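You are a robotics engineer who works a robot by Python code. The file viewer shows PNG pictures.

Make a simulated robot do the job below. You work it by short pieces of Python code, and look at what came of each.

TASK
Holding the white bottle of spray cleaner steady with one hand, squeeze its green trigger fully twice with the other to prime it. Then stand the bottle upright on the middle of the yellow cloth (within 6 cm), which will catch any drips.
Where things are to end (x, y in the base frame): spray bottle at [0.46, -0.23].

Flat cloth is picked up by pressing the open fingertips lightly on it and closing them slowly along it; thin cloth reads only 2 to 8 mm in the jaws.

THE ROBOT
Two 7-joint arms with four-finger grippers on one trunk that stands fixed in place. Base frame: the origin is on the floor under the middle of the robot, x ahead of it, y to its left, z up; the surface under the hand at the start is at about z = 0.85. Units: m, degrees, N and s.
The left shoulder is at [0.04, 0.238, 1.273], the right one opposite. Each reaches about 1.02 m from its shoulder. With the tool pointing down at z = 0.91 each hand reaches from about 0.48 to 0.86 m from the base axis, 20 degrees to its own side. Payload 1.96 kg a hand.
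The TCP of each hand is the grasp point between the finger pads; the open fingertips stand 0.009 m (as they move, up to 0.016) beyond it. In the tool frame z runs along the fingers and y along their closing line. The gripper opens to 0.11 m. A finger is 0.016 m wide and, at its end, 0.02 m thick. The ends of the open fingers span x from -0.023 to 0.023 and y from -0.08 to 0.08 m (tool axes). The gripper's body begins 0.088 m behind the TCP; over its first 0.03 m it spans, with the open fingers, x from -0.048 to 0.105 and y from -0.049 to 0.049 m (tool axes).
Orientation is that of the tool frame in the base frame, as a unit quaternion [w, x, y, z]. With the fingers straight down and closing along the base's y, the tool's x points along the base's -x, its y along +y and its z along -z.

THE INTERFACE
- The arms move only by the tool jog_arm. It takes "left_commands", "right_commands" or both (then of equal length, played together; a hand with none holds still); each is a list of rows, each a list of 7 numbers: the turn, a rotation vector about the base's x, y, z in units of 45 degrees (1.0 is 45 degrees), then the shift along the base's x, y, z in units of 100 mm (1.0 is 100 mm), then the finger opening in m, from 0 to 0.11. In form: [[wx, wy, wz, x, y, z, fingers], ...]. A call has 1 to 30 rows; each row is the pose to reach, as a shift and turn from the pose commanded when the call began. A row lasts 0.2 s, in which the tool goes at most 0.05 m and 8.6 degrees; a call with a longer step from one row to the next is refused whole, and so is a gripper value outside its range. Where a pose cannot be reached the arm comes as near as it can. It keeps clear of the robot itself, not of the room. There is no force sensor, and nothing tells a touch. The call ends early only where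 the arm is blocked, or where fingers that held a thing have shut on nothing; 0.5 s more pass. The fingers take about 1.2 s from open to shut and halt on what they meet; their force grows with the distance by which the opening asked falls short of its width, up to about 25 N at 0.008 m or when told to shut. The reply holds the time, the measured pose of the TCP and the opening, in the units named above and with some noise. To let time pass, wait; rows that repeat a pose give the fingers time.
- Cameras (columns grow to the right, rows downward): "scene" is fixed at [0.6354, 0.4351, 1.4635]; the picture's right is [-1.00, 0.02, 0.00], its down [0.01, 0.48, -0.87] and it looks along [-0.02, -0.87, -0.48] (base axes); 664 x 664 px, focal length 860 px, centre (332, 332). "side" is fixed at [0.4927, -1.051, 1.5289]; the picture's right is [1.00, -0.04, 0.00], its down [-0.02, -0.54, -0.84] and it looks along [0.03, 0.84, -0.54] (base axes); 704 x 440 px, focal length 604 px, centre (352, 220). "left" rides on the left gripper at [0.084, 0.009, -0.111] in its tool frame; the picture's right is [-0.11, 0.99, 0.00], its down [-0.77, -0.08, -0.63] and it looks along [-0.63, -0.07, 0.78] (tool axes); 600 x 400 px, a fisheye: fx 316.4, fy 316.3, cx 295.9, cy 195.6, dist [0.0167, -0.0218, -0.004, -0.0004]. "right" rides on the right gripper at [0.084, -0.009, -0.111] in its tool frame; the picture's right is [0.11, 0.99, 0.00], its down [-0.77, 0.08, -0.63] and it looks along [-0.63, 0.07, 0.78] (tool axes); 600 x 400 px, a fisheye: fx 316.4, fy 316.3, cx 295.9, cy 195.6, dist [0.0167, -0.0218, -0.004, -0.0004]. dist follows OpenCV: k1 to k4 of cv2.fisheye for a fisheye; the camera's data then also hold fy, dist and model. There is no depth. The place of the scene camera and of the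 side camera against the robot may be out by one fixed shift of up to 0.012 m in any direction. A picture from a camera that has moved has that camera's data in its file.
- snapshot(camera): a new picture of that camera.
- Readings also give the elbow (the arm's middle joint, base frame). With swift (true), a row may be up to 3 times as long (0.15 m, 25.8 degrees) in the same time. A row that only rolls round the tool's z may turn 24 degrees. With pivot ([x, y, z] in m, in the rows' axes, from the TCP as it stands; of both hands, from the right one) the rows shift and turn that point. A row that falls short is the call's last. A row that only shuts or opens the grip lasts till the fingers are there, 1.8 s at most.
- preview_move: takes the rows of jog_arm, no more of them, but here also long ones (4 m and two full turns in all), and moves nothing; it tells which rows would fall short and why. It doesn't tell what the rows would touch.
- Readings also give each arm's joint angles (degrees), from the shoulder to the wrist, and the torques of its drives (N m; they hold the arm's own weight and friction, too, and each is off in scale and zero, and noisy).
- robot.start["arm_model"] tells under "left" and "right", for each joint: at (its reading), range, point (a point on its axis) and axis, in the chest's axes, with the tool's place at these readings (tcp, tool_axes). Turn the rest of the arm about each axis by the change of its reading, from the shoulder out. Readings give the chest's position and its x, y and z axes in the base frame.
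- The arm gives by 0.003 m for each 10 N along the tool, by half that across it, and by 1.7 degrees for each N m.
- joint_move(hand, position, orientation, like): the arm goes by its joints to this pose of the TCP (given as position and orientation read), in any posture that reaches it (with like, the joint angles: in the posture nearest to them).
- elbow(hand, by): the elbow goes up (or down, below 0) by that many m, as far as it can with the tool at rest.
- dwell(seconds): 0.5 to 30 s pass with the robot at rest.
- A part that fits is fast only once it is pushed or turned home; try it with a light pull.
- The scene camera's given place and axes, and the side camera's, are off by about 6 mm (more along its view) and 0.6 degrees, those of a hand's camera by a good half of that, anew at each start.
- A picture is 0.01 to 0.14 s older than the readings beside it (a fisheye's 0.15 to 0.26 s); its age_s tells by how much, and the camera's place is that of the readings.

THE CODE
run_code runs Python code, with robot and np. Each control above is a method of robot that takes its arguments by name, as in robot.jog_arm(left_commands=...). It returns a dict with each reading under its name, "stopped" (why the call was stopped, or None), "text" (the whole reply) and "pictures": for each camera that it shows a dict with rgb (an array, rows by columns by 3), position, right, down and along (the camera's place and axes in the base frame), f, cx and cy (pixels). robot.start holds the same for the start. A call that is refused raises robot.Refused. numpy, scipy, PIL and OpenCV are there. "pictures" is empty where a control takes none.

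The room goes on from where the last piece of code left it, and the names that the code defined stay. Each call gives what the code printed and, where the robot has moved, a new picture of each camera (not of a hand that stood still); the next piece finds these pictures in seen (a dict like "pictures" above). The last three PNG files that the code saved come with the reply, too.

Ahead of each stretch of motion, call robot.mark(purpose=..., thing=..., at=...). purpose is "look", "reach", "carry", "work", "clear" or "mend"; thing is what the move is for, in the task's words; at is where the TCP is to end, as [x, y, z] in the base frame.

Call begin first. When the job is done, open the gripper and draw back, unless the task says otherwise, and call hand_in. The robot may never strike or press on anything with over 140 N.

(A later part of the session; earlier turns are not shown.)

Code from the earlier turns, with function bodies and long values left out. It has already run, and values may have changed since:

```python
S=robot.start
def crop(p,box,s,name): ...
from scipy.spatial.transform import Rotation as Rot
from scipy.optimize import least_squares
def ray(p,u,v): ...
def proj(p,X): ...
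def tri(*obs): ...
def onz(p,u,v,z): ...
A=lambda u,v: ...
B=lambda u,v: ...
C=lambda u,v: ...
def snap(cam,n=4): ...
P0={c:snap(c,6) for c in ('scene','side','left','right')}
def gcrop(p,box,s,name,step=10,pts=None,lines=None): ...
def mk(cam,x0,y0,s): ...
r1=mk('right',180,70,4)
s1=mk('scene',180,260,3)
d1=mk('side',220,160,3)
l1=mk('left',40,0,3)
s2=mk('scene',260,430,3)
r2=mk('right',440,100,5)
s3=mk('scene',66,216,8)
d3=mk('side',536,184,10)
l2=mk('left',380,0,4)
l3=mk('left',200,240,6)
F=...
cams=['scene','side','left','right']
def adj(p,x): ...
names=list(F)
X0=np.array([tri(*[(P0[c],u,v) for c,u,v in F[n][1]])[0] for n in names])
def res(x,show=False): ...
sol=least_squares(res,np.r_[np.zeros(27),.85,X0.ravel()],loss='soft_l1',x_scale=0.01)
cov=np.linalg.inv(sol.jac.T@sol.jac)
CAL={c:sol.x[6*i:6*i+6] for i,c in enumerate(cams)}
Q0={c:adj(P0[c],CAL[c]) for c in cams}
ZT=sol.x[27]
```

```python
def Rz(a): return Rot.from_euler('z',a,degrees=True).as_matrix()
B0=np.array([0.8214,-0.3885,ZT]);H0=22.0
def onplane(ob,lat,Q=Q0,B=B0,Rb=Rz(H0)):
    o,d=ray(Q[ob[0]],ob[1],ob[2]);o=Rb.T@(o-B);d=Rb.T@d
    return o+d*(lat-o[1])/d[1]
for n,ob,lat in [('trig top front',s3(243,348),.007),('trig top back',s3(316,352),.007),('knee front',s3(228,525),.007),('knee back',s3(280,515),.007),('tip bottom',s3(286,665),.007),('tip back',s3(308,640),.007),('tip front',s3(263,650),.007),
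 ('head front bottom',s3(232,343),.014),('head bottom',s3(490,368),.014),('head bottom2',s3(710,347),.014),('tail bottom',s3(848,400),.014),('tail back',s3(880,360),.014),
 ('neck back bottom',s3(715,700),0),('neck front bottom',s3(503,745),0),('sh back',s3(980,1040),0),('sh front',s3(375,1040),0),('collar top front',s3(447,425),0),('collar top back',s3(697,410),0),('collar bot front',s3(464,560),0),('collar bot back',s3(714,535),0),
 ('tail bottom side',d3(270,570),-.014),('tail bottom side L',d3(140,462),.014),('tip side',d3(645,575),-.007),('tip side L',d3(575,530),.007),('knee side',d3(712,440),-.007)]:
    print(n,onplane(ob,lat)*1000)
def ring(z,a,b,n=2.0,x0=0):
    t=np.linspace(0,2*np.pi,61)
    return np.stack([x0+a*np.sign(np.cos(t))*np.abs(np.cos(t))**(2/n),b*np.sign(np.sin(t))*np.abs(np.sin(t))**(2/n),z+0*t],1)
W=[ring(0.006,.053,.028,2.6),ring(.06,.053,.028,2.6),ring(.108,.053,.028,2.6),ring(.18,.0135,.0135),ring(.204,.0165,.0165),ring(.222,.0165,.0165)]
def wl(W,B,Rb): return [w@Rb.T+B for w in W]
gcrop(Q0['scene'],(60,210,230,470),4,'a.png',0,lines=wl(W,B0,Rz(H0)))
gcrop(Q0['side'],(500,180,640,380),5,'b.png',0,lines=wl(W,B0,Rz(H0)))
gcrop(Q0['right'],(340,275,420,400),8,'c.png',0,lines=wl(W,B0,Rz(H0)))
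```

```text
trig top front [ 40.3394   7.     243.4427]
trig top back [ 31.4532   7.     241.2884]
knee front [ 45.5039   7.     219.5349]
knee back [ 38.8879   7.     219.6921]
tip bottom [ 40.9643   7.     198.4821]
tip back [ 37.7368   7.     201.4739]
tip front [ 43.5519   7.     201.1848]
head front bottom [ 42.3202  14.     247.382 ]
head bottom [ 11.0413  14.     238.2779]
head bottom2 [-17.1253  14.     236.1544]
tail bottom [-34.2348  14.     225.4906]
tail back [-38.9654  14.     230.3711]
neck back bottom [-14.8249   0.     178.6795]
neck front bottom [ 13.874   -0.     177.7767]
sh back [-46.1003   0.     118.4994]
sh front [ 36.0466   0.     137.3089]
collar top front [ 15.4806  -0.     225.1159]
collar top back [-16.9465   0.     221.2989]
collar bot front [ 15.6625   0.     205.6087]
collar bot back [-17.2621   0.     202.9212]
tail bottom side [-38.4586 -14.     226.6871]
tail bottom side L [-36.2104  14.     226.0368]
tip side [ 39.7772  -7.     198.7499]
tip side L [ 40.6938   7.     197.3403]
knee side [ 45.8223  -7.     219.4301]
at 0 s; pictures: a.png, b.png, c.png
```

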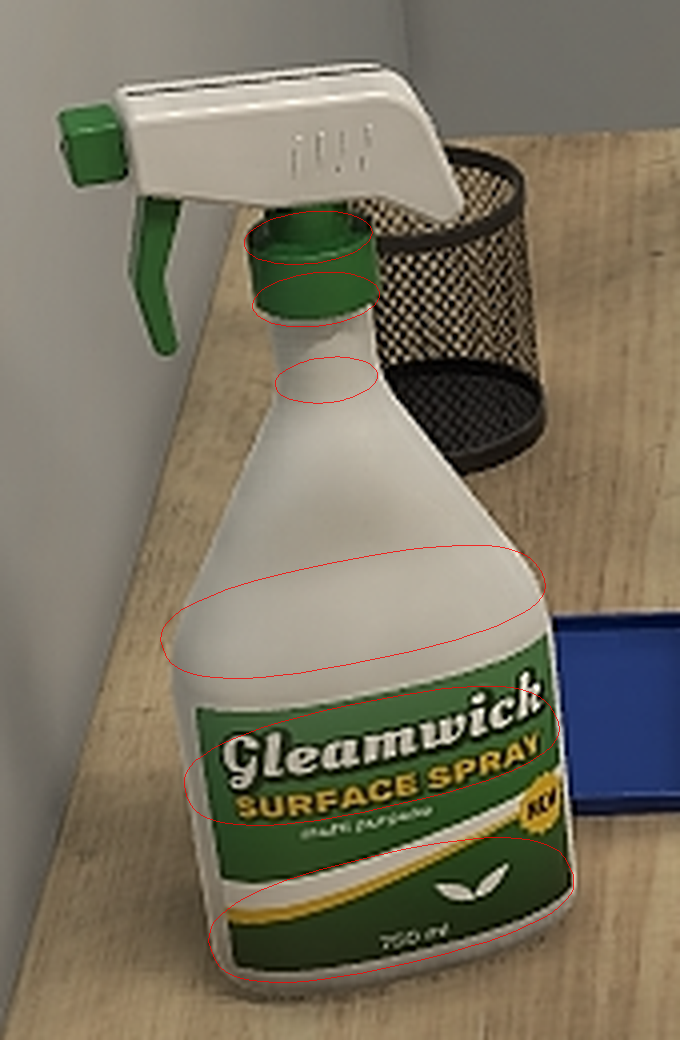

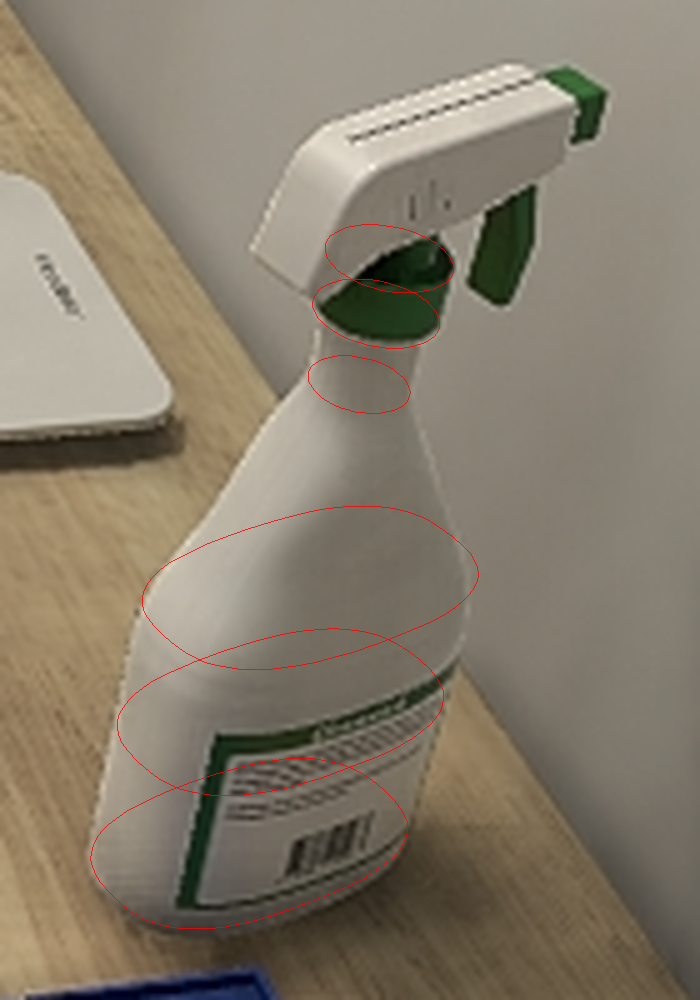

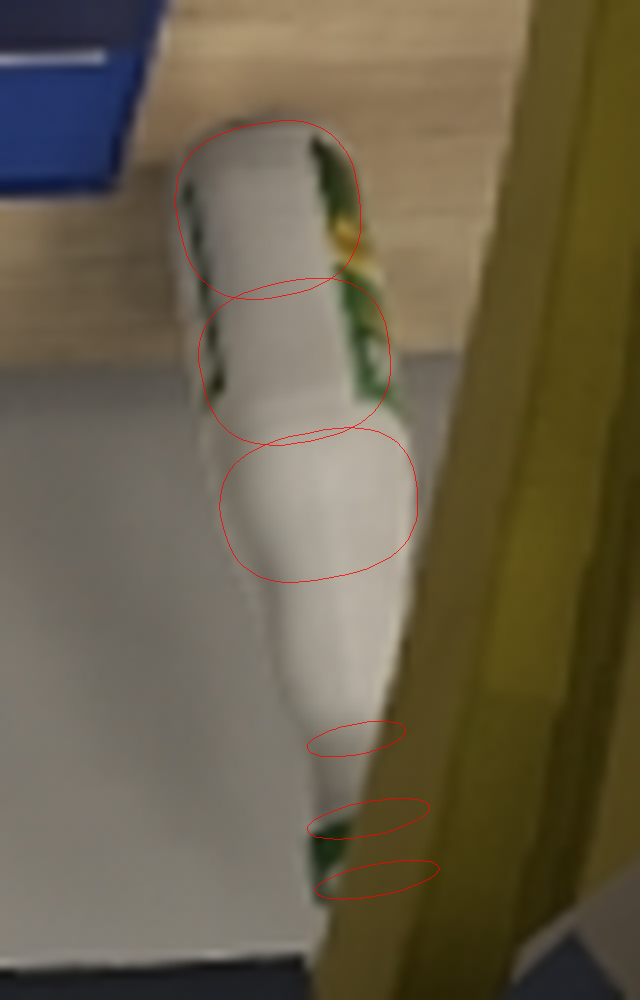

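```python
def q2R(q): return Rot.from_quat([q[1],q[2],q[3],q[0]]).as_matrix()
def R2q(Rm):
    q=Rot.from_matrix(Rm).as_quat();return [float(q[3]),float(q[0]),float(q[1]),float(q[2])]
def box(x0,x1,y0,y1,z0,z1):
    c=lambda z:np.array([[x0,y0,z],[x1,y0,z],[x1,y1,z],[x0,y1,z],[x0,y0,z]])
    return [c(z0),c(z1)]+[np.array([[x,y,z0],[x,y,z1]]) for x in(x0,x1) for y in(y0,y1)]
G=box(-.048,.105,-.049,.049,-.118,-.088)
for sx in(1,-1):
    for sy in(1,-1): G+=box(sx*.007,sx*.023,sy*.058,sy*.08,.009,.009)[:1]
G+=[np.array([[0,0,0],[0,0,-.228]]),ring(-.173,.05,.05),ring(-.228,.06,.06)]
pl,Rl=np.array(S['left_position']),q2R(S['left_orientation']);pr,Rr=np.array(S['right_position']),q2R(S['right_orientation'])
gcrop(Q0['scene'],(430,0,664,420),3,'a.png',0,lines=wl(G,pl,Rl))
gcrop(Q0['side'],(0,0,200,410),3,'b.png',0,lines=wl(G,pr,Rr))
gcrop(Q0['left'],(0,0,600,400),2,'c.png',0,lines=wl(G[6:10],pl,Rl))
```

```text
at 0 s; pictures: a.png, b.png, c.png
```

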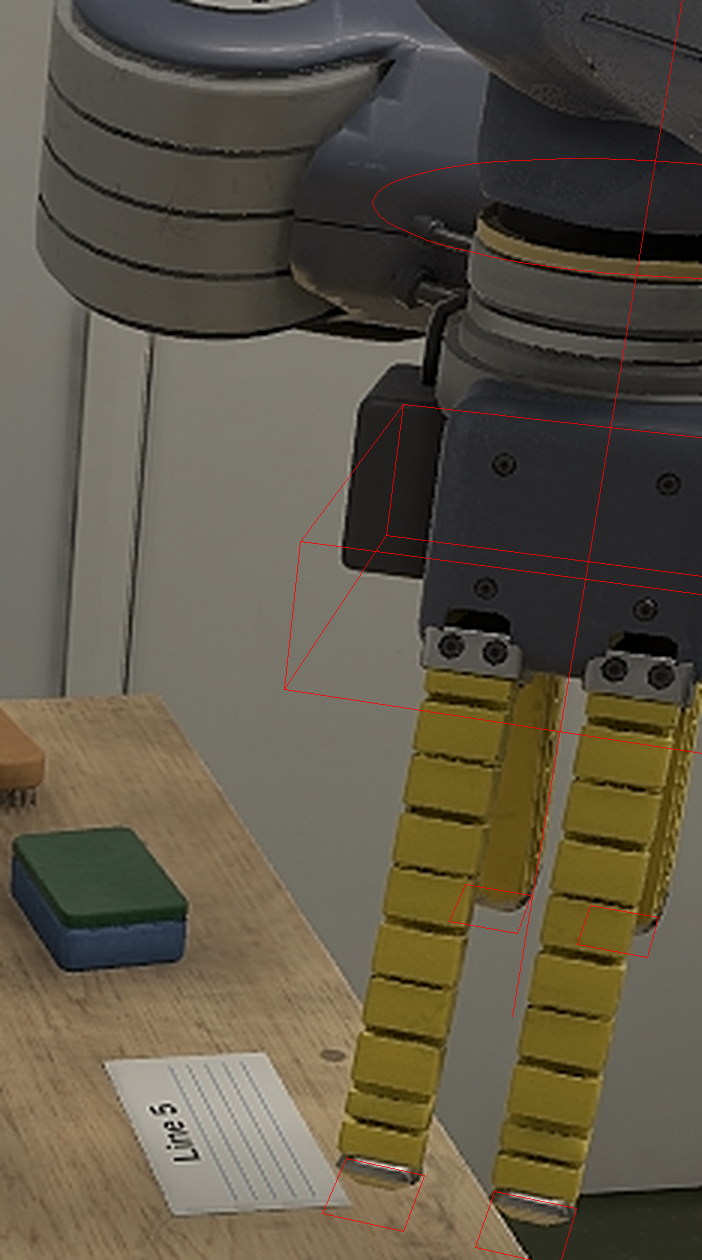

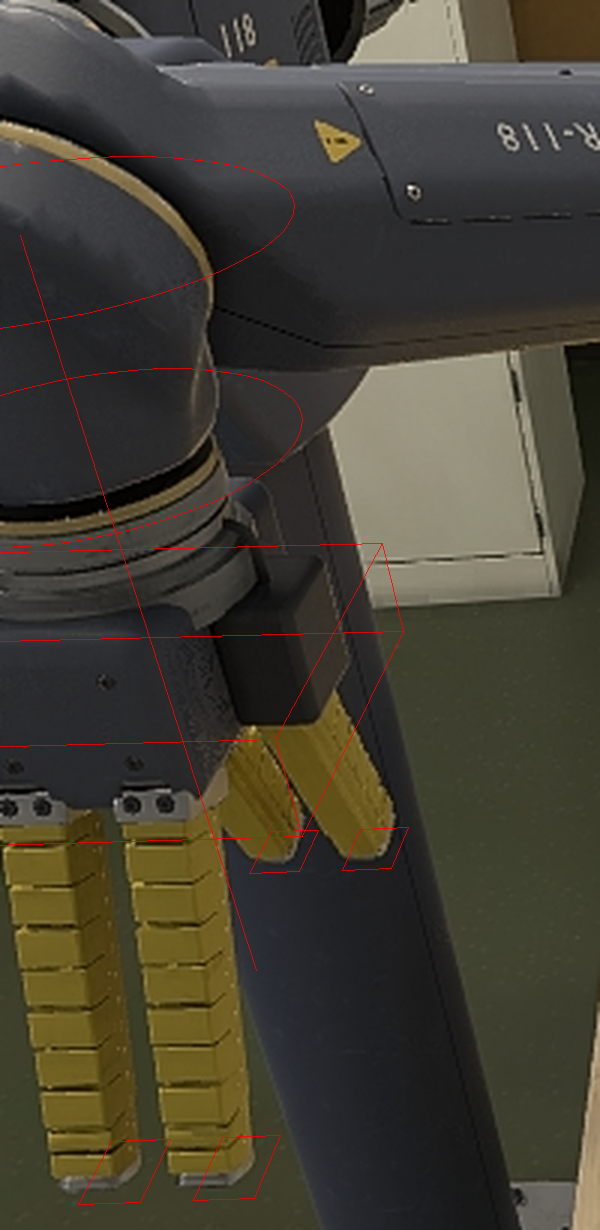

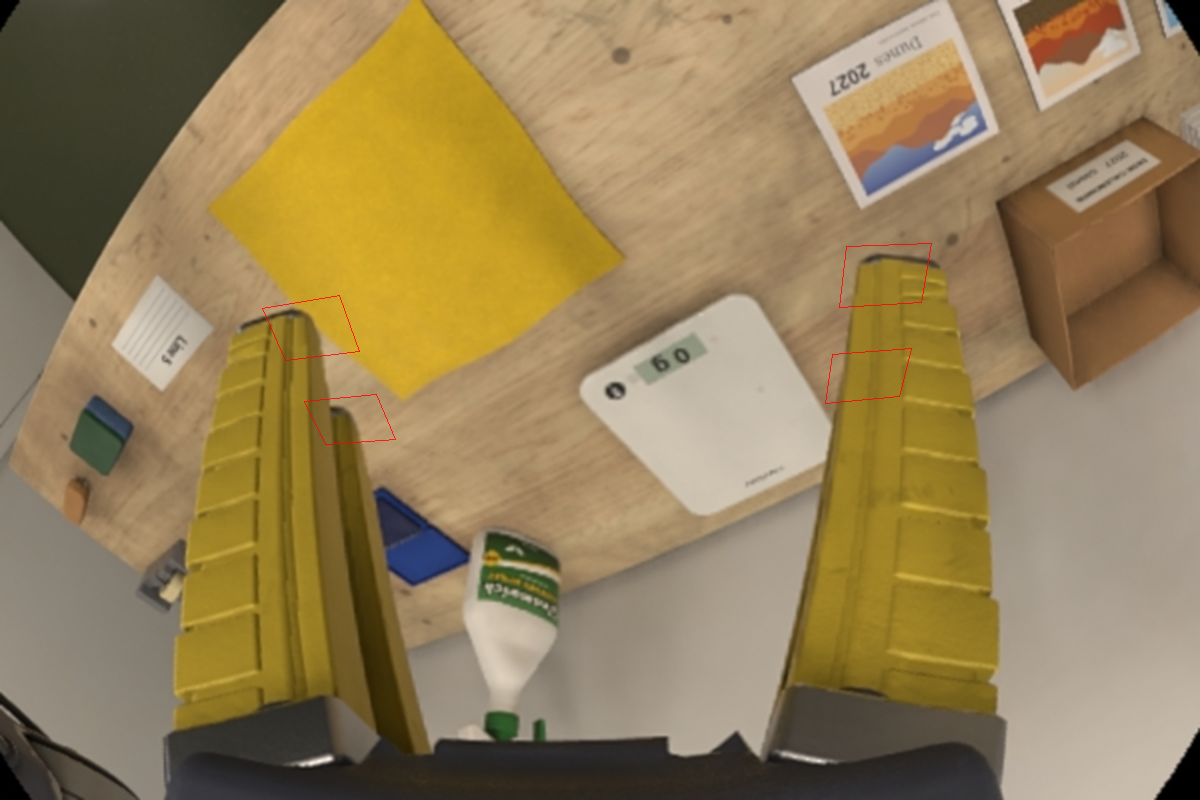

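```python
def Rtool(yaw,tilt,roll=0):
    # fingers along heading yaw, tilted down by tilt; hand camera below
    t=np.radians(tilt);z=np.array([np.cos(t),0,-np.sin(t)]);y=np.array([0,1.,0])
    return Rz(yaw)@np.stack([np.cross(y,z),y,z],1)@Rz(roll)
def row(p0,R0,p,Rm,g): return [float(v) for v in np.r_[Rot.from_matrix(Rm@R0.T).as_rotvec(degrees=True)/45,(p-p0)*10,g]]
def slerp(Ra,Rb,s): return Rot.from_rotvec(Rot.from_matrix(Rb@Ra.T).as_rotvec()*s).as_matrix()@Ra
AM=S['arm_model'];CH=np.array([0,0,1.273])
def fk(side,q):
    m=AM[side];Rm=np.eye(3);t=np.zeros(3);pts=[]
    for i in range(7):
        a=np.array(m['axis'][i]);a/=np.linalg.norm(a);p=np.array(m['point'][i]);pts.append(Rm@p+t+CH)
        Ri=Rot.from_rotvec(a*np.radians(q[i]-m['at'][i])).as_matrix()
        t=t+Rm@(p-Ri@p);Rm=Rm@Ri
    return Rm@np.array(m['tcp'])+t+CH,Rm@np.array(m['tool_axes']).T,np.array(pts)
def ik(side,p,Rm,q0):
    lo,hi=np.array(AM[side]['range']).T
    def f(q):
        a,b,_=fk(side,q);return np.r_[(a-p)*1000,Rot.from_matrix(b@Rm.T).as_rotvec()*300,(q-q0)*0.02]
    s=least_squares(f,np.clip(q0,lo+.1,hi-.1),bounds=(lo,hi));return s.x,np.linalg.norm(s.fun[:6])
TILT=33
Rg=Rtool(H0,TILT);gB=np.array([0.005,0,0.062]);pg=B0+Rz(H0)@gB
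ppre=pg-Rg[:,2]*0.10
print(pg,ppre)
def plan(H1,B1):
    Rh=Rtool(H1,TILT);ph=B1+Rz(H1)@gB
    Rs=Rtool(H1-90,0);ps=B1+Rz(H1)@np.array([.0145,-.008,.191]);ps0=ps-Rs[:,2]*.07
    Rw=[((pr+ppre)/2,slerp(Rr,Rg,.5),.11),(ppre,Rg,.11),(pg,Rg,.11),(pg+[0,0,.04],Rg,.06),((pg+ph)/2+[0,0,.03],slerp(Rg,Rh,.5),.06),(ph,Rh,.06),(ph,Rh,.06)]
    Lw=[(pl,Rl,.11)]*4+[((pl+ps0)/2,slerp(Rl,Rs,.5),.09),(ps0,Rs,.085),(ps,Rs,.085)]
    return Lw,Rw
for H1 in(30,45,60):
    Lw,Rw=plan(H1,np.array([.46,-.23,ZT+.03]))
    r=robot.preview_move(left_commands=[row(pl,Rl,*w) for w in Lw],right_commands=[row(pr,Rr,*w) for w in Rw])
    print(H1,r['text'])
    for side,Wp in(('right',Rw),('left',Lw[4:])):
        q=np.array(S[side+'_joint angles'])
        for w in Wp:
            q,e=ik(side,w[0],w[1],q);print(side,q.round(0),round(e,2),fk(side,q)[2][3])
```

```text
[ 0.826  -0.3866  0.915 ] [ 0.7483 -0.418   0.9694]
30 left hand would fall short: row 5, 6, 7 (row 5: the arm would meet the other arm; short by 0.07 m and 44.0 degrees; another posture of the arm reaches the last pose)
right [ 83.  -6.  85. 116.  60. 147.   8.] 0.0 [ 0.4808 -0.2224  1.2244]
right [ 81. -12. 105.  88. 119. 108.  35.] 0.01 [ 0.4732 -0.1762  1.1994]
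right [ 79.  -9. 109.  69. 129.  86.  48.] 0.01 [ 0.4711 -0.1965  1.1765]
right [ 82. -11. 108.  72. 126.  89.  48.] 0.0 [ 0.4747 -0.1864  1.2008]
right [ 90. -23. 121. 113. 111. 118.  11.] 0.01 [ 0.4583 -0.0915  1.2548]
right [ 96. -18. 147. 141.  94. 140. -41.] 0.02 [ 0.4677 -0.1218  1.2927]
right [ 96. -18. 147. 141.  94. 140. -42.] 0.0 [ 0.4677 -0.1218  1.2927]
left [  92.   16.  -90.  135. -158.   89. -120.] 0.01 [0.4742 0.3288 1.2893]
left [  31.   18.  -58.  125. -164.   35. -172.] 47.51 [0.277  0.3475 0.914 ]
left [  35.   10.  -60.  114. -164.   33. -172.] 47.23 [0.309  0.2877 0.9235]
45 left hand would fall short: row 5, 6, 7 (row 5: the arm would meet the other arm; short by 0.073 m and 42.0 degrees; another posture of the arm reaches the last pose)
right [ 83.  -6.  85. 116.  60. 147.   8.] 0.0 [ 0.4808 -0.2224  1.2244]
right [ 81. -12. 105.  88. 119. 108.  35.] 0.01 [ 0.4732 -0.1762  1.1994]
right [ 79.  -9. 109.  69. 129.  86.  48.] 0.01 [ 0.4711 -0.1965  1.1765]
right [ 82. -11. 108.  72. 126.  89.  48.] 0.0 [ 0.4747 -0.1864  1.2008]
right [ 90. -20. 121. 109. 102. 123.   3.] 0.01 [ 0.4658 -0.1144  1.2574]
right [100. -10. 147. 135.  81. 129. -47.] 0.01 [ 0.4772 -0.1813  1.3228]
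right [100. -10. 147. 135.  81. 129. -47.] 0.0 [ 0.4772 -0.1813  1.3228]
left [  97.   10.  -94.  136. -163.   98. -112.] 0.01 [0.478  0.2849 1.3275]
left [  25.   17.  -53.  124. -164.   32. -172.] 120.53 [0.242  0.3407 0.8914]
left [  31.   10.  -55.  113. -164.   30. -172.] 114.13 [0.2837 0.2856 0.9051]
60 left hand would fall short: row 5, 6, 7 (row 5: the arm would meet the other arm; short by 0.078 m and 42.0 degrees; another posture of the arm reaches the last pose)
right [ 83.  -6.  85. 116.  60. 147.   8.] 0.0 [ 0.4808 -0.2224  1.2244]
right [ 81. -12. 105.  88. 119. 108.  35.] 0.01 [ 0.4732 -0.1762  1.1994]
right [ 79.  -9. 109.  69. 129.  86.  48.] 0.01 [ 0.4711 -0.1965  1.1765]
right [ 82. -11. 108.  72. 126.  89.  48.] 0.0 [ 0.4747 -0.1864  1.2008]
right [ 96. -13. 130. 106.  93. 119.  -5.] 0.01 [ 0.4765 -0.1635  1.2999]
right [103.  -5. 147. 128.  72. 118. -46.] 0.01 [ 0.4773 -0.2163  1.3452]
right [103.  -5. 147. 128.  72. 118. -46.] 0.0 [ 0.4773 -0.2163  1.3452]
left [ 103.    4.  -98.  135. -163.  106. -104.] 0.01 [0.4734 0.2347 1.3682]
left [ 135.  -23. -119.  129. -164.   93.  -58.] 157.06 [0.3311 0.0389 1.5422]
left [ 130.  -23. -124.  118. -164.   85.  -61.] 149.19 [0.3542 0.0401 1.5159]
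at 0 s; pictures: scene, side
```

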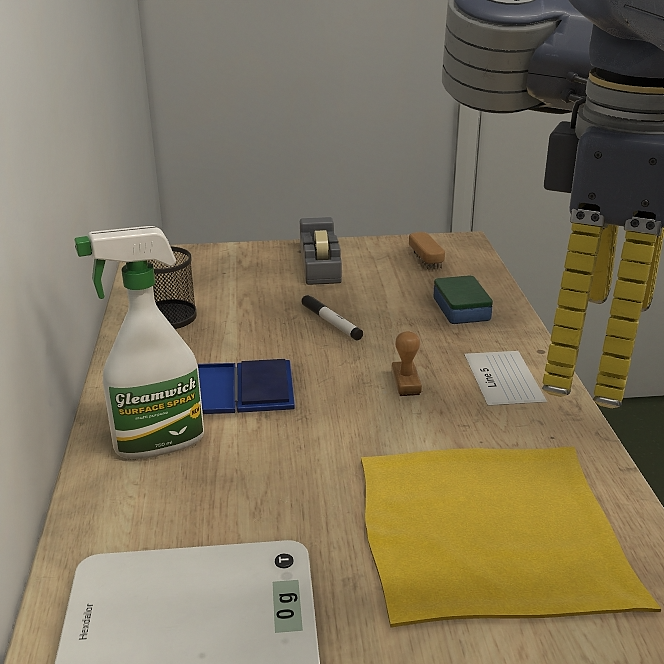

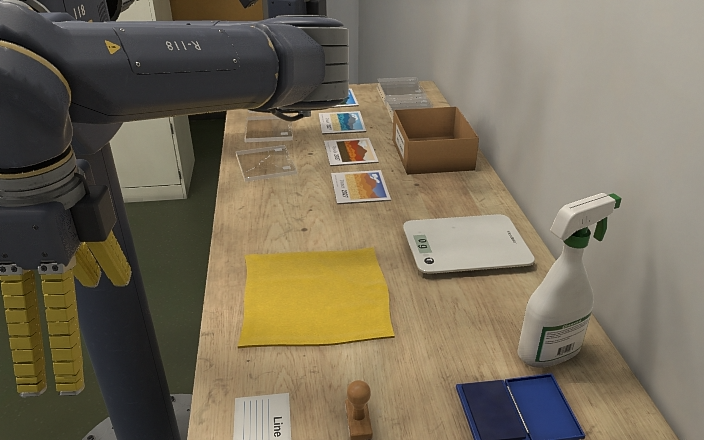

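```python
import time
def rod(a,th):
    K=np.array([[0,-a[2],a[1]],[a[2],0,-a[0]],[-a[1],a[0],0]]);return np.eye(3)+np.sin(th)*K+(1-np.cos(th))*K@K
MD={s:dict(ax=np.array([np.array(a)/np.linalg.norm(a) for a in AM[s]['axis']]),pt=np.array(AM[s]['point']),at=np.array(AM[s]['at']),tcp=np.array(AM[s]['tcp']),T=Rot.from_matrix(np.array(AM[s]['tool_axes']).T).as_matrix(),rg=np.array(AM[s]['range'])) for s in('left','right')}
def fkj(side,q):
    m=MD[side];Rm=np.eye(3);t=np.zeros(3);pts=np.zeros((7,3));ax=np.zeros((7,3));d=np.radians(q-m['at'])
    for i in range(7):
        p=m['pt'][i];pts[i]=Rm@p+t+CH;ax[i]=Rm@m['ax'][i];Ri=rod(m['ax'][i],d[i]);t=t+Rm@(p-Ri@p);Rm=Rm@Ri
    p=Rm@m['tcp']+t+CH
    return p,Rm@m['T'],pts,np.vstack([np.cross(ax,p-pts).T,ax.T*.3])
def ik(side,p,Rm,q0,n=60):
    q=np.array(q0,float);lo,hi=MD[side]['rg'].T
    for k in range(n):
        a,b,_,J=fkj(side,q);e=np.r_[p-a,.3*Rot.from_matrix(Rm@b.T).as_rotvec()]
        if np.linalg.norm(e)<1e-4:break
        dq=np.degrees(J.T@np.linalg.solve(J@J.T+1e-4*np.eye(6),e))
        bl=((q<=lo)&(dq<0))|((q>=hi)&(dq>0))
        if bl.any():
            J=J*~bl;dq=np.degrees(J.T@np.linalg.solve(J@J.T+1e-4*np.eye(6),e))
        q=np.clip(q+dq*min(1,25/np.abs(dq).max()),lo,hi)
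    return q,np.linalg.norm(e)*1000
rng=np.random.default_rng(0)
def marg(side,q): lo,hi=MD[side]['rg'].T;return np.minimum(q-lo,hi-q).min()
def sols(side,p,Rm,N=150):
    lo,hi=MD[side]['rg'].T;out=[]
    for i in range(N):
        q,e=ik(side,p,Rm,rng.uniform(lo,hi))
        if e<.2 and marg(side,q)>3 and all(np.abs(q-o).max()>22 for o in out): out.append(q)
    out.sort(key=lambda q:(q[5]>0,q[2]))
    for q in out: print('  ',q.round(0),'m',round(marg(side,q)),'elbow',fkj(side,q)[2][3].round(2))
    return out
print('grasp');sols('right',pg,Rg)
Lw,Rw=plan(45,np.array([.46,-.23,ZT+.03]))
print('hold');sols('right',*Rw[-1][:2])
print('squeeze cam down');sols('left',*Lw[-1][:2])
print('squeeze cam up');_=sols('left',Lw[-1][0],Lw[-1][1]@Rz(180))
```

```text
grasp
code10:21: RuntimeWarning: divide by zero encountered in scalar divide
  q=np.clip(q+dq*min(1,25/np.abs(dq).max()),lo,hi)
   [  86.   45. -124.   69.  -99.   -3. -159.] m 13 elbow [ 0.37 -0.53  1.23]
   [  84.   46. -120.   69. -158.   -0. -103.] m 6 elbow [ 0.37 -0.53  1.22]
   [  84.   46. -119.   69.  159.   -0.  -60.] m 5 elbow [ 0.37 -0.53  1.22]
   [  83.   46. -118.   69.  124.   -1.  -26.] m 29 elbow [ 0.36 -0.54  1.22]
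   [ 65.  48. -83.  69.  86. -19.   2.] m 64 elbow [ 0.33 -0.55  1.14]
   [ 43.  38. -34.  69.  76. -46.  -6.] m 61 elbow [ 0.31 -0.5   1.03]
   [ 37.  23.  -2.  69.  67. -67. -15.] m 46 elbow [ 0.32 -0.41  0.97]
   [ 45.   1.  38.  69.  48. -88. -33.] m 24 elbow [ 0.37 -0.27  0.98]
   [ 64. -11.  81.  69.  20. -93. -61.] m 12 elbow [ 0.44 -0.19  1.09]
   [  94.    2.  144.   69.  -29.  -68. -109.] m 3 elbow [ 0.48 -0.27  1.28]
   [  87.   44. -126.   69.   85.    4.   16.] m 21 elbow [ 0.37 -0.53  1.24]
   [  85.   45. -121.   69.   63.    1.   36.] m 26 elbow [ 0.37 -0.53  1.22]
   [  84.   46. -120.   69.   35.    1.   64.] m 27 elbow [ 0.37 -0.53  1.22]
   [  84.   46. -119.   69.    9.    0.   90.] m 28 elbow [ 0.37 -0.53  1.22]
   [  84.   46. -119.   69.  -29.    1.  128.] m 28 elbow [ 0.37 -0.53  1.22]
   [  83.   46. -117.   69.  -68.    1.  166.] m 6 elbow [ 0.36 -0.54  1.22]
   [  49.   43.  -49.   69. -120.   37.  158.] m 14 elbow [ 0.31 -0.52  1.06]
   [  41.   35.  -25.   69. -133.   51.  145.] m 27 elbow [ 0.31 -0.48  1.01]
   [  37.   22.   -0.   69. -151.   68.  127.] m 13 elbow [ 0.32 -0.4   0.97]
   [ 53.  -7.  59.  69. 160.  93.  78.] m 4 elbow [ 0.4  -0.21  1.02]
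   [ 76. -10. 103.  69. 132.  88.  51.] m 13 elbow [ 0.47 -0.19  1.16]
hold
   [  92.   67. -136.  135.  -11.  -32.  101.] m 9 elbow [ 0.24 -0.64  1.26]
   [  70.   72. -108.  135.   10.  -30.   74.] m 9 elbow [ 0.19 -0.65  1.2 ]
   [ 36.  71. -68. 135.  34. -33.  47.] m 9 elbow [ 0.15 -0.65  1.14]
   [  4.  58. -24. 135.  62. -51.  20.] m 9 elbow [ 0.09 -0.61  1.03]
   [ -3.  34.  -1. 135.  79. -80.   8.] m 9 elbow [ 0.05 -0.49  0.91]
   [  -1.   17.   12.  135.   89. -103.    5.] m 9 elbow [ 0.06 -0.37  0.85]
   [   8.   -7.   30.  135.  105. -143.   10.] m 9 elbow [ 0.13 -0.2   0.84]
   [  92.  -20.  135.  135.   19. -154. -105.] m 3 elbow [ 0.46 -0.11  1.26]
   [  95.   66. -140.  135.  150.   32.  -92.] m 7 elbow [ 0.24 -0.63  1.27]
   [  31.   71.  -61.  135. -160.   35. -154.] m 4 elbow [ 0.14 -0.65  1.13]
   [   0.   52.  -16.  135. -144.   58.  165.] m 7 elbow [ 0.07 -0.58  0.99]
   [  -3.   32.    1.  135. -147.   83.  139.] m 9 elbow [ 0.05 -0.47  0.9 ]
   [  -1.   14.   14.  135. -159.  108.  116.] m 5 elbow [ 0.07 -0.35  0.84]
   [ 97. -14. 143. 135.  78. 138. -49.] m 4 elbow [ 0.47 -0.15  1.3 ]
squeeze cam down
   [  96.   -8. -131.  121.   15. -108.  163.] m 9 elbow [0.47 0.15 1.29]
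   [  76.    4. -111.  121.    1.  -92.  128.] m 23 elbow [0.47 0.24 1.15]
   [ 54.   8. -90. 121.  -6. -76.  97.] m 23 elbow [0.4  0.26 1.01]
   [ 39.   6. -75. 121.  -6. -66.  74.] m 23 elbow [0.33 0.25 0.93]
   [ 19.  -3. -56. 121.   2. -55.  37.] m 20 elbow [0.2  0.18 0.86]
   [  8. -13. -45. 121.  13. -53.  11.] m 10 elbow [0.12 0.12 0.85]
   [ 106.  -19. -141.  121.  129.  115.  -73.] m 4 elbow [0.44 0.07 1.36]
   [  80.    2. -115.  121.  126.   95. -103.] m 23 elbow [0.47 0.22 1.18]
   [  39.    6.  -75.  121.  138.   66. -143.] m 23 elbow [0.32 0.25 0.93]
squeeze cam up
   [ 102.  -14. -137.  121.   21. -112.   -5.] m 9 elbow [0.46 0.11 1.34]
   [  90.   -4. -125.  121.   10. -103.  -28.] m 19 elbow [0.48 0.18 1.25]
   [  73.    5. -108.  121.   -0.  -90.  -56.] m 23 elbow [0.46 0.24 1.13]
   [ 48.   7. -84. 121.  -6. -72. -92.] m 23 elbow [0.37 0.26 0.98]
   [  25.    0.  -61.  121.   -2.  -58. -131.] m 23 elbow [0.24 0.21 0.88]
   [  11.  -10.  -47.  121.    9.  -53. -162.] m 10 elbow [0.14 0.14 0.85]
   [  92.   -6. -128.  121.  125.  105.   90.] m 17 elbow [0.48 0.17 1.27]
   [ 45.   7. -82. 121. 135.  70.  45.] m 23 elbow [0.36 0.26 0.97]
   [ 18.  -4. -54. 121. 154.  55.   5.] m 10 elbow [0.19 0.18 0.86]
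at 0 s; pictures: none, as the robot has not moved
```

```python
import warnings;warnings.simplefilter('ignore')
for B1 in([.46,-.23],[.52,-.26],[.58,-.28]):
  for H1 in(0,15,30):
    for roll in(0,180):
        Rs=Rtool(H1-90,0,roll);ps=np.r_[B1,ZT+.03]+Rz(H1)@np.array([.0145,-.008,.191]);ps0=ps-Rs[:,2]*.07
        r=robot.preview_move(left_commands=[row(pl,Rl,(pl+ps0)/2,slerp(Rl,Rs,.5),.1),row(pl,Rl,ps0,Rs,.085),row(pl,Rl,ps,Rs,.085)])
        print(B1,H1,roll,r['text'])
print(r.keys())
def jdev(side,qa,qb,n=21):
    Ps=np.array([fkj(side,qa+(qb-qa)*s)[0] for s in np.linspace(0,1,n)]);a,b=Ps[0],Ps[-1];d=b-a
    t=np.clip((Ps-a)@d/(d@d),0,1);return np.linalg.norm(Ps-a-t[:,None]*d,axis=1).max(),np.linalg.norm(np.diff(Ps,axis=0),axis=1).sum()/np.linalg.norm(d),Ps[:,2].min(),Ps[:,2].max()
qr0=np.array(S['right_joint angles']);ql0=np.array(S['left_joint angles'])
for back in(.15,.25):
    pa=pg-Rg[:,2]*back;print(pa)
    for seed in([65,48,-83,69,86,-19,2],[50,43,-55,69,80,-37,-3],[43,38,-34,69,76,-46,-6],[37,23,-2,69,67,-67,-15],[45,1,38,69,48,-88,-33],[64,-11,81,69,20,-93,-61],[76,-10,103,69,132,88,51]):
        q,e=ik('right',pa,Rg,seed);print(q.round(0),round(e,1),fkj('right',q)[2][3].round(2),np.round(jdev('right',qr0,q),3))
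```

```text
[0.46, -0.23] 0 0 every row is in reach
[0.46, -0.23] 0 180 every row is in reach
[0.46, -0.23] 15 0 left hand would fall short: row 2 (row 2: joint 5 at its end (1 is at the shoulder); short by 0.051 m and 34.0 degrees; another posture of the arm reaches the last pose)
[0.46, -0.23] 15 180 every row is in reach
[0.46, -0.23] 30 0 left hand would fall short: row 2, 3 (row 2: joint 5 at its end (1 is at the shoulder); short by 0.068 m and 43.0 degrees; another posture of the arm reaches the last pose)
[0.46, -0.23] 30 180 every row is in reach
[0.52, -0.26] 0 0 every row is in reach
[0.52, -0.26] 0 180 every row is in reach
[0.52, -0.26] 15 0 every row is in reach
[0.52, -0.26] 15 180 every row is in reach
[0.52, -0.26] 30 0 left hand would fall short: row 2, 3 (row 2: joint 5 at its end (1 is at the shoulder); short by 0.078 m and 40.0 degrees; another posture of the arm reaches the last pose)
[0.52, -0.26] 30 180 every row is in reach
[0.58, -0.28] 0 0 every row is in reach
[0.58, -0.28] 0 180 every row is in reach
[0.58, -0.28] 15 0 every row is in reach
[0.58, -0.28] 15 180 every row is in reach
[0.58, -0.28] 30 0 left hand would fall short: row 2, 3 (row 2: joint 5 at its end (1 is at the shoulder); short by 0.09 m and 38.0 degrees; another posture of the arm reaches the last pose)
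[0.58, -0.28] 30 180 every row is in reach
dict_keys(['stopped', 'text', 'every row is in reach', 'pictures'])
[ 0.7094 -0.4338  0.9967]
[ 69.  68. -85.  96.  70. -24.  25.] 0.0 [ 0.22 -0.64  1.21] [0.67  3.785 0.997 1.772]
[ 46.  64. -52.  96.  76. -37.  16.] 0.0 [ 0.21 -0.63  1.14] [0.595 3.495 0.997 1.72 ]
[ 33.  57. -29.  96.  78. -50.  12.] 0.0 [ 0.2  -0.6   1.07] [0.544 3.287 0.997 1.673]
[ 26.  34.   4.  96.  77. -82.   4.] 0.0 [ 0.23 -0.49  0.96] [0.465 2.92  0.997 1.579]
[  42.   -0.   45.   96.   65. -123.  -14.] 0.0 [ 0.35 -0.26  0.96] [0.384 2.503 0.997 1.453]
[  73.  -13.   90.   96.   27. -126.  -56.] 0.0 [ 0.46 -0.17  1.14] [0.312 2.218 0.997 1.315]
[ 78. -13.  96.  96. 115. 123.  31.] 0.0 [ 0.47 -0.17  1.17] [0.083 1.07  0.997 1.157]
[ 0.6316 -0.4652  1.0511]
[ 70.  80. -83. 108.  76. -27.  23.] 0.1 [ 0.14 -0.67  1.24] [0.661 4.543 1.051 1.77 ]
[ 42.  78. -49. 108.  79. -35.  20.] 0.0 [ 0.14 -0.67  1.2 ] [0.588 4.204 1.051 1.721]
[ 24.  71. -23. 108.  82. -47.  17.] 0.0 [ 0.13 -0.65  1.14] [0.53  3.939 1.051 1.674]
[ 18.  42.  11. 108.  87. -88.  12.] 0.0 [ 0.17 -0.54  0.98] [0.446 3.463 1.051 1.585]
[  43.    2.   50.  108.   90. -154.   10.] 0.0 [ 0.36 -0.28  0.96] [0.382 2.998 1.051 1.486]
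[  83.  -10.   97.  108.   30. -147.  -53.] 0.0 [ 0.48 -0.19  1.21] [0.296 2.628 1.051 1.329]
[ 79. -10.  92. 108.  90. 153.   7.] 0.0 [ 0.47 -0.19  1.18] [0.057 1.049 1.051 1.157]
at 0 s; pictures: scene, side
```

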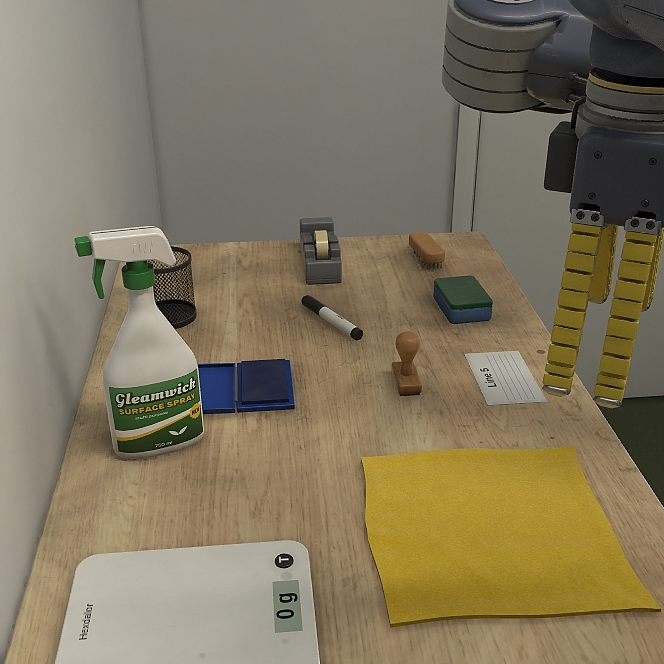

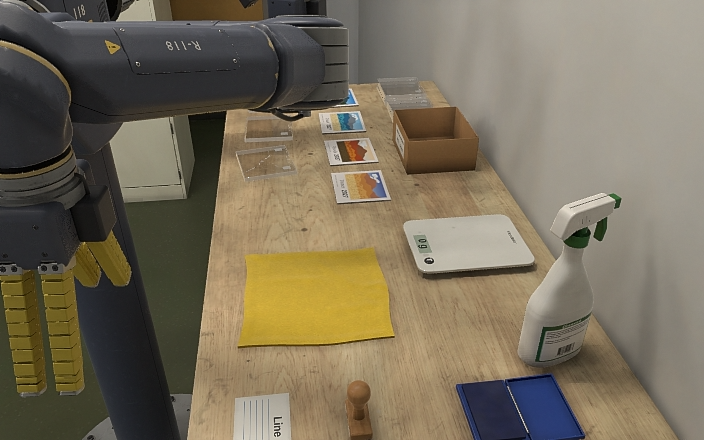

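```python
def segd(X,a,b):
    d=b-a;t=np.clip((X-a)@d/(d@d),0,1);return np.linalg.norm(X-a-t[:,None]*d,axis=1).min()
HEAD=np.array([[x,y,z] for x,z in[(-.039,.23),(-.022,.267),(.02,.269),(.06,.265)] for y in(-.014,.014)])
def family(side,p,Rm,seed,step=8):
    q,e=ik(side,p,Rm,seed);out=[]
    if e>.5:return out
    for sg in(1,-1):
        qq=q.copy();last=None;l=[]
        for k in range(40):
            n=np.linalg.svd(fkj(side,qq)[3])[2][-1]
            n=n*np.sign(n[2])*sg if last is None else n*np.sign(n@last)
            last=n;q2,e=ik(side,p,Rm,np.clip(qq+n*step,*MD[side]['rg'].T))
            if e>.5 or np.linalg.norm(q2-qq)<1:break
            qq=q2;l.append(qq)
        out=l[::-1]+[q] if sg==1 else out+l
    return out
for B1,dz in(([.46,-.23],.004),([.53,-.27],.035),([.58,-.29],.035)):
  for H1 in(30,45,60,75):
    Bv=np.r_[B1,ZT+dz];Rh=Rtool(H1,TILT);ph=Bv+Rz(H1)@gB;hd=HEAD@Rz(H1).T+Bv
    fam=family('right',ph,Rh,[100,-10,140,125,81,125,-40])
    print(B1,H1)
    for q in fam[:9:4]:
        pts=fkj('right',q)[2];print('    ',q.round(0),pts[3].round(2),'fore',round(min(segd(hd,pts[4],pts[5]),segd(hd,pts[3],pts[4])),3),'upper',round(segd(hd,pts[1],pts[3]),3))
```

```text
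[0.46, -0.23] 30
     [ 92. -18. 147. 138.  95. 141. -41.] [ 0.47 -0.12  1.26] fore 0.043 upper 0.163
[0.46, -0.23] 45
     [ 96. -10. 147. 132.  82. 131. -48.] [ 0.48 -0.18  1.29] fore 0.054 upper 0.167
     [ 88. -20. 135. 132.  71. 155. -55.] [ 0.46 -0.11  1.24] fore 0.024 upper 0.136
[0.46, -0.23] 60
     [ 99.  -6. 147. 125.  73. 120. -48.] [ 0.48 -0.21  1.31] fore 0.073 upper 0.186
     [ 92. -15. 136. 125.  64. 142. -55.] [ 0.47 -0.15  1.26] fore 0.037 upper 0.143
     [ 86. -20. 128. 125.  50. 164. -69.] [ 0.46 -0.11  1.22] fore 0.008 upper 0.117
[0.46, -0.23] 75
     [101.  -4. 147. 118.  63. 112. -45.] [ 0.48 -0.23  1.33] fore 0.088 upper 0.198
     [ 94. -12. 137. 118.  56. 133. -55.] [ 0.48 -0.17  1.28] fore 0.049 upper 0.158
     [ 87. -18. 127. 118.  44. 155. -68.] [ 0.47 -0.13  1.23] fore 0.018 upper 0.118
[0.53, -0.27] 30
     [103. -11. 147. 130. 101. 118. -24.] [ 0.47 -0.17  1.34] fore 0.083 upper 0.211
     [ 92. -23. 131. 130.  97. 137. -20.] [ 0.46 -0.09  1.26] fore 0.08 upper 0.208
[0.53, -0.27] 45
     [105.  -4. 147. 123.  86. 113. -30.] [ 0.47 -0.22  1.36] fore 0.088 upper 0.212
     [ 97. -14. 136. 123.  81. 132. -32.] [ 0.47 -0.16  1.3 ] fore 0.06 upper 0.182
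     [ 87. -21. 123. 123.  71. 155. -39.] [ 0.46 -0.1   1.24] fore 0.059 upper 0.174
[0.53, -0.27] 60
     [106.  -0. 147. 115.  73. 108. -30.] [ 0.47 -0.25  1.37] fore 0.096 upper 0.217
     [ 99. -10. 136. 115.  67. 129. -37.] [ 0.48 -0.19  1.31] fore 0.058 upper 0.175
     [ 90. -16. 124. 115.  57. 152. -48.] [ 0.47 -0.14  1.26] fore 0.036 upper 0.146
[0.53, -0.27] 75
     [106.   1. 147. 107.  59. 107. -30.] [ 0.47 -0.27  1.37] fore 0.099 upper 0.216
     [ 99.  -7. 136. 107.  55. 127. -40.] [ 0.48 -0.21  1.32] fore 0.06 upper 0.172
     [ 91. -13. 124. 107.  46. 150. -53.] [ 0.48 -0.16  1.27] fore 0.025 upper 0.133
[0.58, -0.29] 30
     [105.  -8. 147. 121. 104. 107. -14.] [ 0.47 -0.19  1.36] fore 0.106 upper 0.238
     [ 96. -18. 133. 121. 102. 123.  -9.] [ 0.47 -0.12  1.29] fore 0.097 upper 0.234
[0.58, -0.29] 45
     [106.  -2. 147. 114.  88. 105. -19.] [ 0.47 -0.24  1.37] fore 0.105 upper 0.233
     [ 98. -12. 134. 114.  85. 124. -20.] [ 0.48 -0.17  1.31] fore 0.082 upper 0.209
     [ 86. -20. 118. 114.  80. 147. -24.] [ 0.46 -0.11  1.23] fore 0.077 upper 0.207
[0.58, -0.29] 60
     [106.   1. 147. 106.  73. 105. -21.] [ 0.47 -0.27  1.36] fore 0.105 upper 0.229
     [ 97.  -9. 132. 106.  69. 128. -28.] [ 0.48 -0.19  1.3 ] fore 0.068 upper 0.19
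     [ 88. -15. 119. 106.  62. 152. -38.] [ 0.47 -0.15  1.24] fore 0.059 upper 0.173
[0.58, -0.29] 75
     [105.   3. 147.  96.  58. 106. -21.] [ 0.47 -0.28  1.36] fore 0.102 upper 0.222
     [ 98.  -5. 134.  96.  57. 127. -31.] [ 0.48 -0.22  1.31] fore 0.065 upper 0.182
     [ 90. -11. 121.  96.  49. 150. -44.] [ 0.48 -0.18  1.25] fore 0.042 upper 0.152
at 0 s; pictures: none, as the robot has not moved
```

```python
from scipy.optimize import minimize
def fkb(side,Qs):
    m=MD[side];N=len(Qs);Rm=np.tile(np.eye(3),(N,1,1));t=np.zeros((N,3));pts=np.zeros((N,7,3));d=np.radians(Qs-m['at'])
    for i in range(7):
        a=m['ax'][i];p=m['pt'][i];K=np.array([[0,-a[2],a[1]],[a[2],0,-a[0]],[-a[1],a[0],0]])
        pts[:,i]=Rm@p+t+CH;Ri=np.eye(3)+np.sin(d[:,i])[:,None,None]*K+(1-np.cos(d[:,i]))[:,None,None]*(K@K)
        t=t+np.einsum('nij,nj->ni',Rm,p-Ri@p);Rm=Rm@Ri
    return Rm@m['tcp']+t+CH,Rm@m['T'],pts
pa=pg-Rg[:,2]*.17
def pathq(V,n=12): return np.vstack([V[0][None]]+[np.linspace(V[i],V[i+1],n+1)[1:] for i in range(len(V)-1)])
def cost(x,show=False):
    V=np.vstack([qr0,x.reshape(-1,7)*57.3]);Qs=pathq(V);p,Rm,pts=fkb('right',Qs)
    Lp=np.linalg.norm(np.diff(p,axis=0),axis=1).sum();Lr=np.linalg.norm(np.diff(Rm,axis=0),axis=(1,2)).sum()/1.414
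    Lq=np.linalg.norm(np.diff(V,axis=0),axis=1).sum()/57.3
    el=pts[:,3];h=lambda v:(np.maximum(v,0)**2).sum()
    pen=h(pa[2]-p[:,2])+h(np.minimum(1.0-el[:,2],el[:,0]-.15))+h(el[:,1]+.27)+h(.13-np.linalg.norm(p[:,:2]-B0[:2],axis=1))+h(1.05-pts[:,5,2])
    cam=p+Rm@np.array([.115,0,-.115]);pen+=h(.97-cam[:,2])
    end=np.sum((p[-1]-pa)**2)+.05*np.sum((Rm[-1]-Rg)**2)+h((V[-1,2]+35)/200)
    if show: print('len',round(Lp,3),'straight',np.linalg.norm(p[-1]-p[0]).round(3),'rot',round(np.degrees(Lr)),'pen',round(pen,5),'end',round(end,5));print(V.round(0));return p,Rm,pts
    return Lp+.1*Lr+.02*Lq+100*pen+300*end
lo,hi=MD['right']['rg'].T
best={}
t0=time.time()
for nv in(1,2):
  for qe in([40,62,-45,98,77,-42,15],[40,62,-45,98,-125,42,160]):
    qe=np.array(qe,float);rs=[]
    for tr in range(3):
        x0=np.array([qr0+(qe-qr0)*(i+1)/(nv+1)+rng.normal(0,20,7)*(i<nv)*(tr>0) for i in range(nv+1)])
        s=minimize(cost,np.clip(x0,lo+8,hi-8).ravel()/57.3,method='L-BFGS-B',bounds=list(zip((lo+8)/57.3,(hi-8)/57.3))*(nv+1),options=dict(maxiter=300))
        rs.append(s)
    s=min(rs,key=lambda s:s.fun);print(nv,[round(r.fun,3) for r in rs],time.time()-t0);cost(s.x,True);best[nv,qe[5]>0]=s.x
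```

```text
1 [np.float64(1.718), np.float64(1.718), np.float64(1.718)] 3.993772506713867
len 1.046 straight 0.489 rot 305 pen 8e-05 end 2e-05
[[ 93.  12.  73. 118.  34. 129.   2.]
 [ -1.  55.  13.  87.  -1. 156. -28.]
 [ 34.  63. -35.  99.  78. -45.  14.]]
1 [np.float64(1.65), np.float64(1.627), np.float64(1.585)] 6.574665307998657
len 0.845 straight 0.493 rot 326 pen 1e-05 end 0.00017
[[  93.   12.   73.  118.   34.  129.    2.]
 [  41.   26.   40.   58.  -72.  156.   28.]
 [  35.   62.  -34.   96. -121.   46.  164.]]
2 [np.float64(1.468), np.float64(1.468), np.float64(1.468)] 14.106600046157837
len 0.792 straight 0.49 rot 305 pen 2e-05 end 1e-05
[[ 93.  12.  73. 118.  34. 129.   2.]
 [ 48.  18.  25.  88. -18. 156.  -5.]
 [ -0.  82. -23.  81.  -3. 132. -19.]
 [ 77.  71. -94.  99.  67. -22.  29.]]
2 [np.float64(1.399), np.float64(1.399), np.float64(1.399)] 21.904091119766235
len 0.65 straight 0.493 rot 327 pen 1e-05 end 0.00016
[[  93.   12.   73.  118.   34.  129.    2.]
 [  54.   10.   54.   70.  -41.  156.   38.]
 [  35.   35.   35.   56.  -98.  155.   37.]
 [  36.   62.  -34.   96. -121.   46.  164.]]
at 0 s; pictures: none, as the robot has not moved
```

```python
for k in((2,True),(2,False)):
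    p,Rm,pts=cost(best[k],True)
    for i in range(0,len(p),3): print(p[i].round(2),'z',Rm[i][:,2].round(2),'x',Rm[i][:,0].round(2),'el',pts[i,3].round(2),'wr',pts[i,5].round(2))
for nm,pp,RR in(('grasp',pg,Rg),('place',np.array([.46,-.23,ZT+.004])+Rz(45)@gB,Rtool(45,TILT)),('place30',np.array([.46,-.23,ZT+.004])+Rz(30)@gB,Rtool(30,TILT))):
    print(nm)
    for q in family('right',pp,RR,[30,50,-25,100,-135,50,160])[::2]: print('  ',q.round(0),fkj('right',q)[2][3].round(2))
```

```text
len 0.65 straight 0.493 rot 327 pen 1e-05 end 0.00016
[[  93.   12.   73.  118.   34.  129.    2.]
 [  54.   10.   54.   70.  -41.  156.   38.]
 [  35.   35.   35.   56.  -98.  155.   37.]
 [  36.   62.  -34.   96. -121.   46.  164.]]
[ 0.27 -0.63  1.16] z [-0. -0. -1.] x [-1.  0.  0.] el [ 0.46 -0.36  1.3 ] wr [ 0.27 -0.63  1.38]
[ 0.27 -0.63  1.16] z [-0.4   0.1  -0.91] x [-0.91  0.1   0.41] el [ 0.47 -0.36  1.23] wr [ 0.36 -0.65  1.37]
[ 0.28 -0.63  1.18] z [-0.76  0.12 -0.64] x [-0.6   0.24  0.76] el [ 0.45 -0.35  1.16] wr [ 0.45 -0.66  1.32]
[ 0.31 -0.62  1.19] z [-0.97  0.09 -0.23] x [-0.17  0.44  0.88] el [ 0.43 -0.35  1.1 ] wr [ 0.54 -0.64  1.24]
[ 0.37 -0.61  1.17] z [-0.97  0.03  0.23] x [0.19 0.69 0.7 ] el [ 0.4  -0.34  1.03] wr [ 0.59 -0.61  1.12]
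[ 0.38 -0.61  1.22] z [-0.84  0.19  0.51] x [0.45 0.78 0.43] el [ 0.37 -0.38  1.01] wr [ 0.57 -0.65  1.1 ]
[ 0.41 -0.6   1.24] z [-0.6   0.4   0.69] x [0.6  0.79 0.07] el [ 0.34 -0.43  1.  ] wr [ 0.55 -0.69  1.08]
[ 0.45 -0.58  1.23] z [-0.31  0.61  0.73] x [ 0.63  0.71 -0.32] el [ 0.3  -0.47  1.  ] wr [ 0.53 -0.72  1.06]
[ 0.49 -0.58  1.19] z [-0.02  0.79  0.62] x [ 0.51  0.54 -0.67] el [ 0.27 -0.51  1.  ] wr [ 0.5  -0.76  1.05]
[ 0.59 -0.5   1.15] z [0.28 0.96 0.07] x [ 0.04  0.06 -1.  ] el [ 0.25 -0.54  1.03] wr [ 0.52 -0.72  1.14]
[ 0.66 -0.48  1.09] z [ 0.49  0.77 -0.41] x [-0.36 -0.25 -0.9 ] el [ 0.24 -0.57  1.05] wr [ 0.55 -0.66  1.18]
[ 0.7  -0.48  1.04] z [ 0.64  0.48 -0.6 ] x [-0.53 -0.29 -0.8 ] el [ 0.22 -0.6   1.08] wr [ 0.55 -0.58  1.17]
[ 0.7  -0.45  1.01] z [ 0.76  0.34 -0.55] x [-0.5  -0.22 -0.84] el [ 0.19 -0.62  1.11] wr [ 0.52 -0.52  1.13]
len 0.792 straight 0.49 rot 305 pen 2e-05 end 1e-05
[[ 93.  12.  73. 118.  34. 129.   2.]
 [ 48.  18.  25.  88. -18. 156.  -5.]
 [ -0.  82. -23.  81.  -3. 132. -19.]
 [ 77.  71. -94.  99.  67. -22.  29.]]
[ 0.27 -0.63  1.16] z [-0. -0. -1.] x [-1.  0.  0.] el [ 0.46 -0.36  1.3 ] wr [ 0.27 -0.63  1.38]
[ 0.25 -0.65  1.19] z [-0.35 -0.06 -0.94] x [-0.94  0.02  0.35] el [ 0.46 -0.37  1.23] wr [ 0.33 -0.64  1.41]
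[ 0.26 -0.65  1.23] z [-0.67 -0.13 -0.73] x [-0.74  0.1   0.66] el [ 0.44 -0.38  1.15] wr [ 0.41 -0.62  1.4 ]
[ 0.3  -0.63  1.25] z [-0.89 -0.19 -0.41] x [-0.44  0.24  0.86] el [ 0.41 -0.39  1.08] wr [ 0.5  -0.59  1.35]
[ 0.35 -0.59  1.25] z [-0.98 -0.22 -0.  ] x [-0.1   0.43  0.9 ] el [ 0.37 -0.39  1.02] wr [ 0.57 -0.54  1.25]
[ 0.34 -0.61  1.28] z [-0.91 -0.11  0.41] x [0.27 0.59 0.76] el [ 0.28 -0.49  1.  ] wr [ 0.55 -0.59  1.19]
[ 0.36 -0.61  1.3 ] z [-0.66  0.09  0.75] x [0.6  0.66 0.45] el [ 0.18 -0.58  1.03] wr [ 0.51 -0.63  1.13]
[ 0.39 -0.6   1.28] z [-0.28  0.35  0.9 ] x [0.78 0.62 0.  ] el [ 0.11 -0.64  1.1 ] wr [ 0.45 -0.68  1.08]
[ 0.41 -0.6   1.23] z [0.14 0.6  0.79] x [ 0.76  0.44 -0.47] el [ 0.07 -0.67  1.2 ] wr [ 0.38 -0.74  1.05]
[ 0.52 -0.54  1.2 ] z [0.44 0.63 0.64] x [ 0.7   0.21 -0.68] el [ 0.1  -0.67  1.18] wr [ 0.42 -0.69  1.05]
[ 0.63 -0.5   1.15] z [0.74 0.56 0.37] x [ 0.42  0.05 -0.91] el [ 0.13 -0.66  1.18] wr [ 0.46 -0.62  1.06]
[ 0.69 -0.46  1.08] z [ 0.88  0.47 -0.06] x [-0.03 -0.07 -1.  ] el [ 0.18 -0.65  1.2 ] wr [ 0.49 -0.56  1.09]
[ 0.69 -0.44  1.01] z [ 0.78  0.31 -0.54] x [-0.5  -0.2  -0.84] el [ 0.21 -0.65  1.23] wr [ 0.51 -0.51  1.13]
grasp
   [  39.   13.   15.   69. -164.   78.  114.] [ 0.33 -0.34  0.96]
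   [  38.   18.    7.   69. -157.   73.  121.] [ 0.32 -0.38  0.96]
   [  37.   23.   -2.   69. -150.   67.  129.] [ 0.31 -0.41  0.97]
   [  38.   28.  -11.   69. -142.   60.  136.] [ 0.31 -0.44  0.98]
   [  40.   33.  -21.   69. -136.   54.  142.] [ 0.31 -0.47  1.  ]
   [  43.   37.  -31.   69. -129.   48.  149.] [ 0.31 -0.49  1.02]
   [  46.   41.  -42.   69. -123.   41.  155.] [ 0.31 -0.51  1.05]
   [  51.   44.  -53.   69. -117.   35.  160.] [ 0.31 -0.53  1.08]
   [  56.   46.  -65.   69. -112.   29.  165.] [ 0.32 -0.54  1.1 ]
   [  62.   48.  -76.   69. -107.   22.  170.] [ 0.33 -0.54  1.13]
place
   [  -1.    6.   19.  132. -164.  114.  104.] [ 0.06 -0.29  0.83]
   [  -3.   11.   15.  132. -158.  105.  112.] [ 0.05 -0.33  0.84]
   [  -4.   18.   10.  132. -153.   96.  121.] [ 0.04 -0.38  0.85]
   [  -5.   25.    5.  132. -149.   87.  130.] [ 0.04 -0.43  0.87]
   [  -6.   32.   -0.  132. -146.   77.  139.] [ 0.04 -0.47  0.9 ]
   [  -5.   39.   -6.  132. -144.   68.  147.] [ 0.04 -0.52  0.93]
   [  -3.   46.  -13.  132. -143.   60.  157.] [ 0.05 -0.55  0.96]
   [  -0.   53.  -20.  132. -144.   52.  166.] [ 0.07 -0.58  1.  ]
   [   2.   56.  -25.  132. -145.   48.  172.] [ 0.08 -0.6   1.02]
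place30
at 0 s; pictures: none, as the robot has not moved
```

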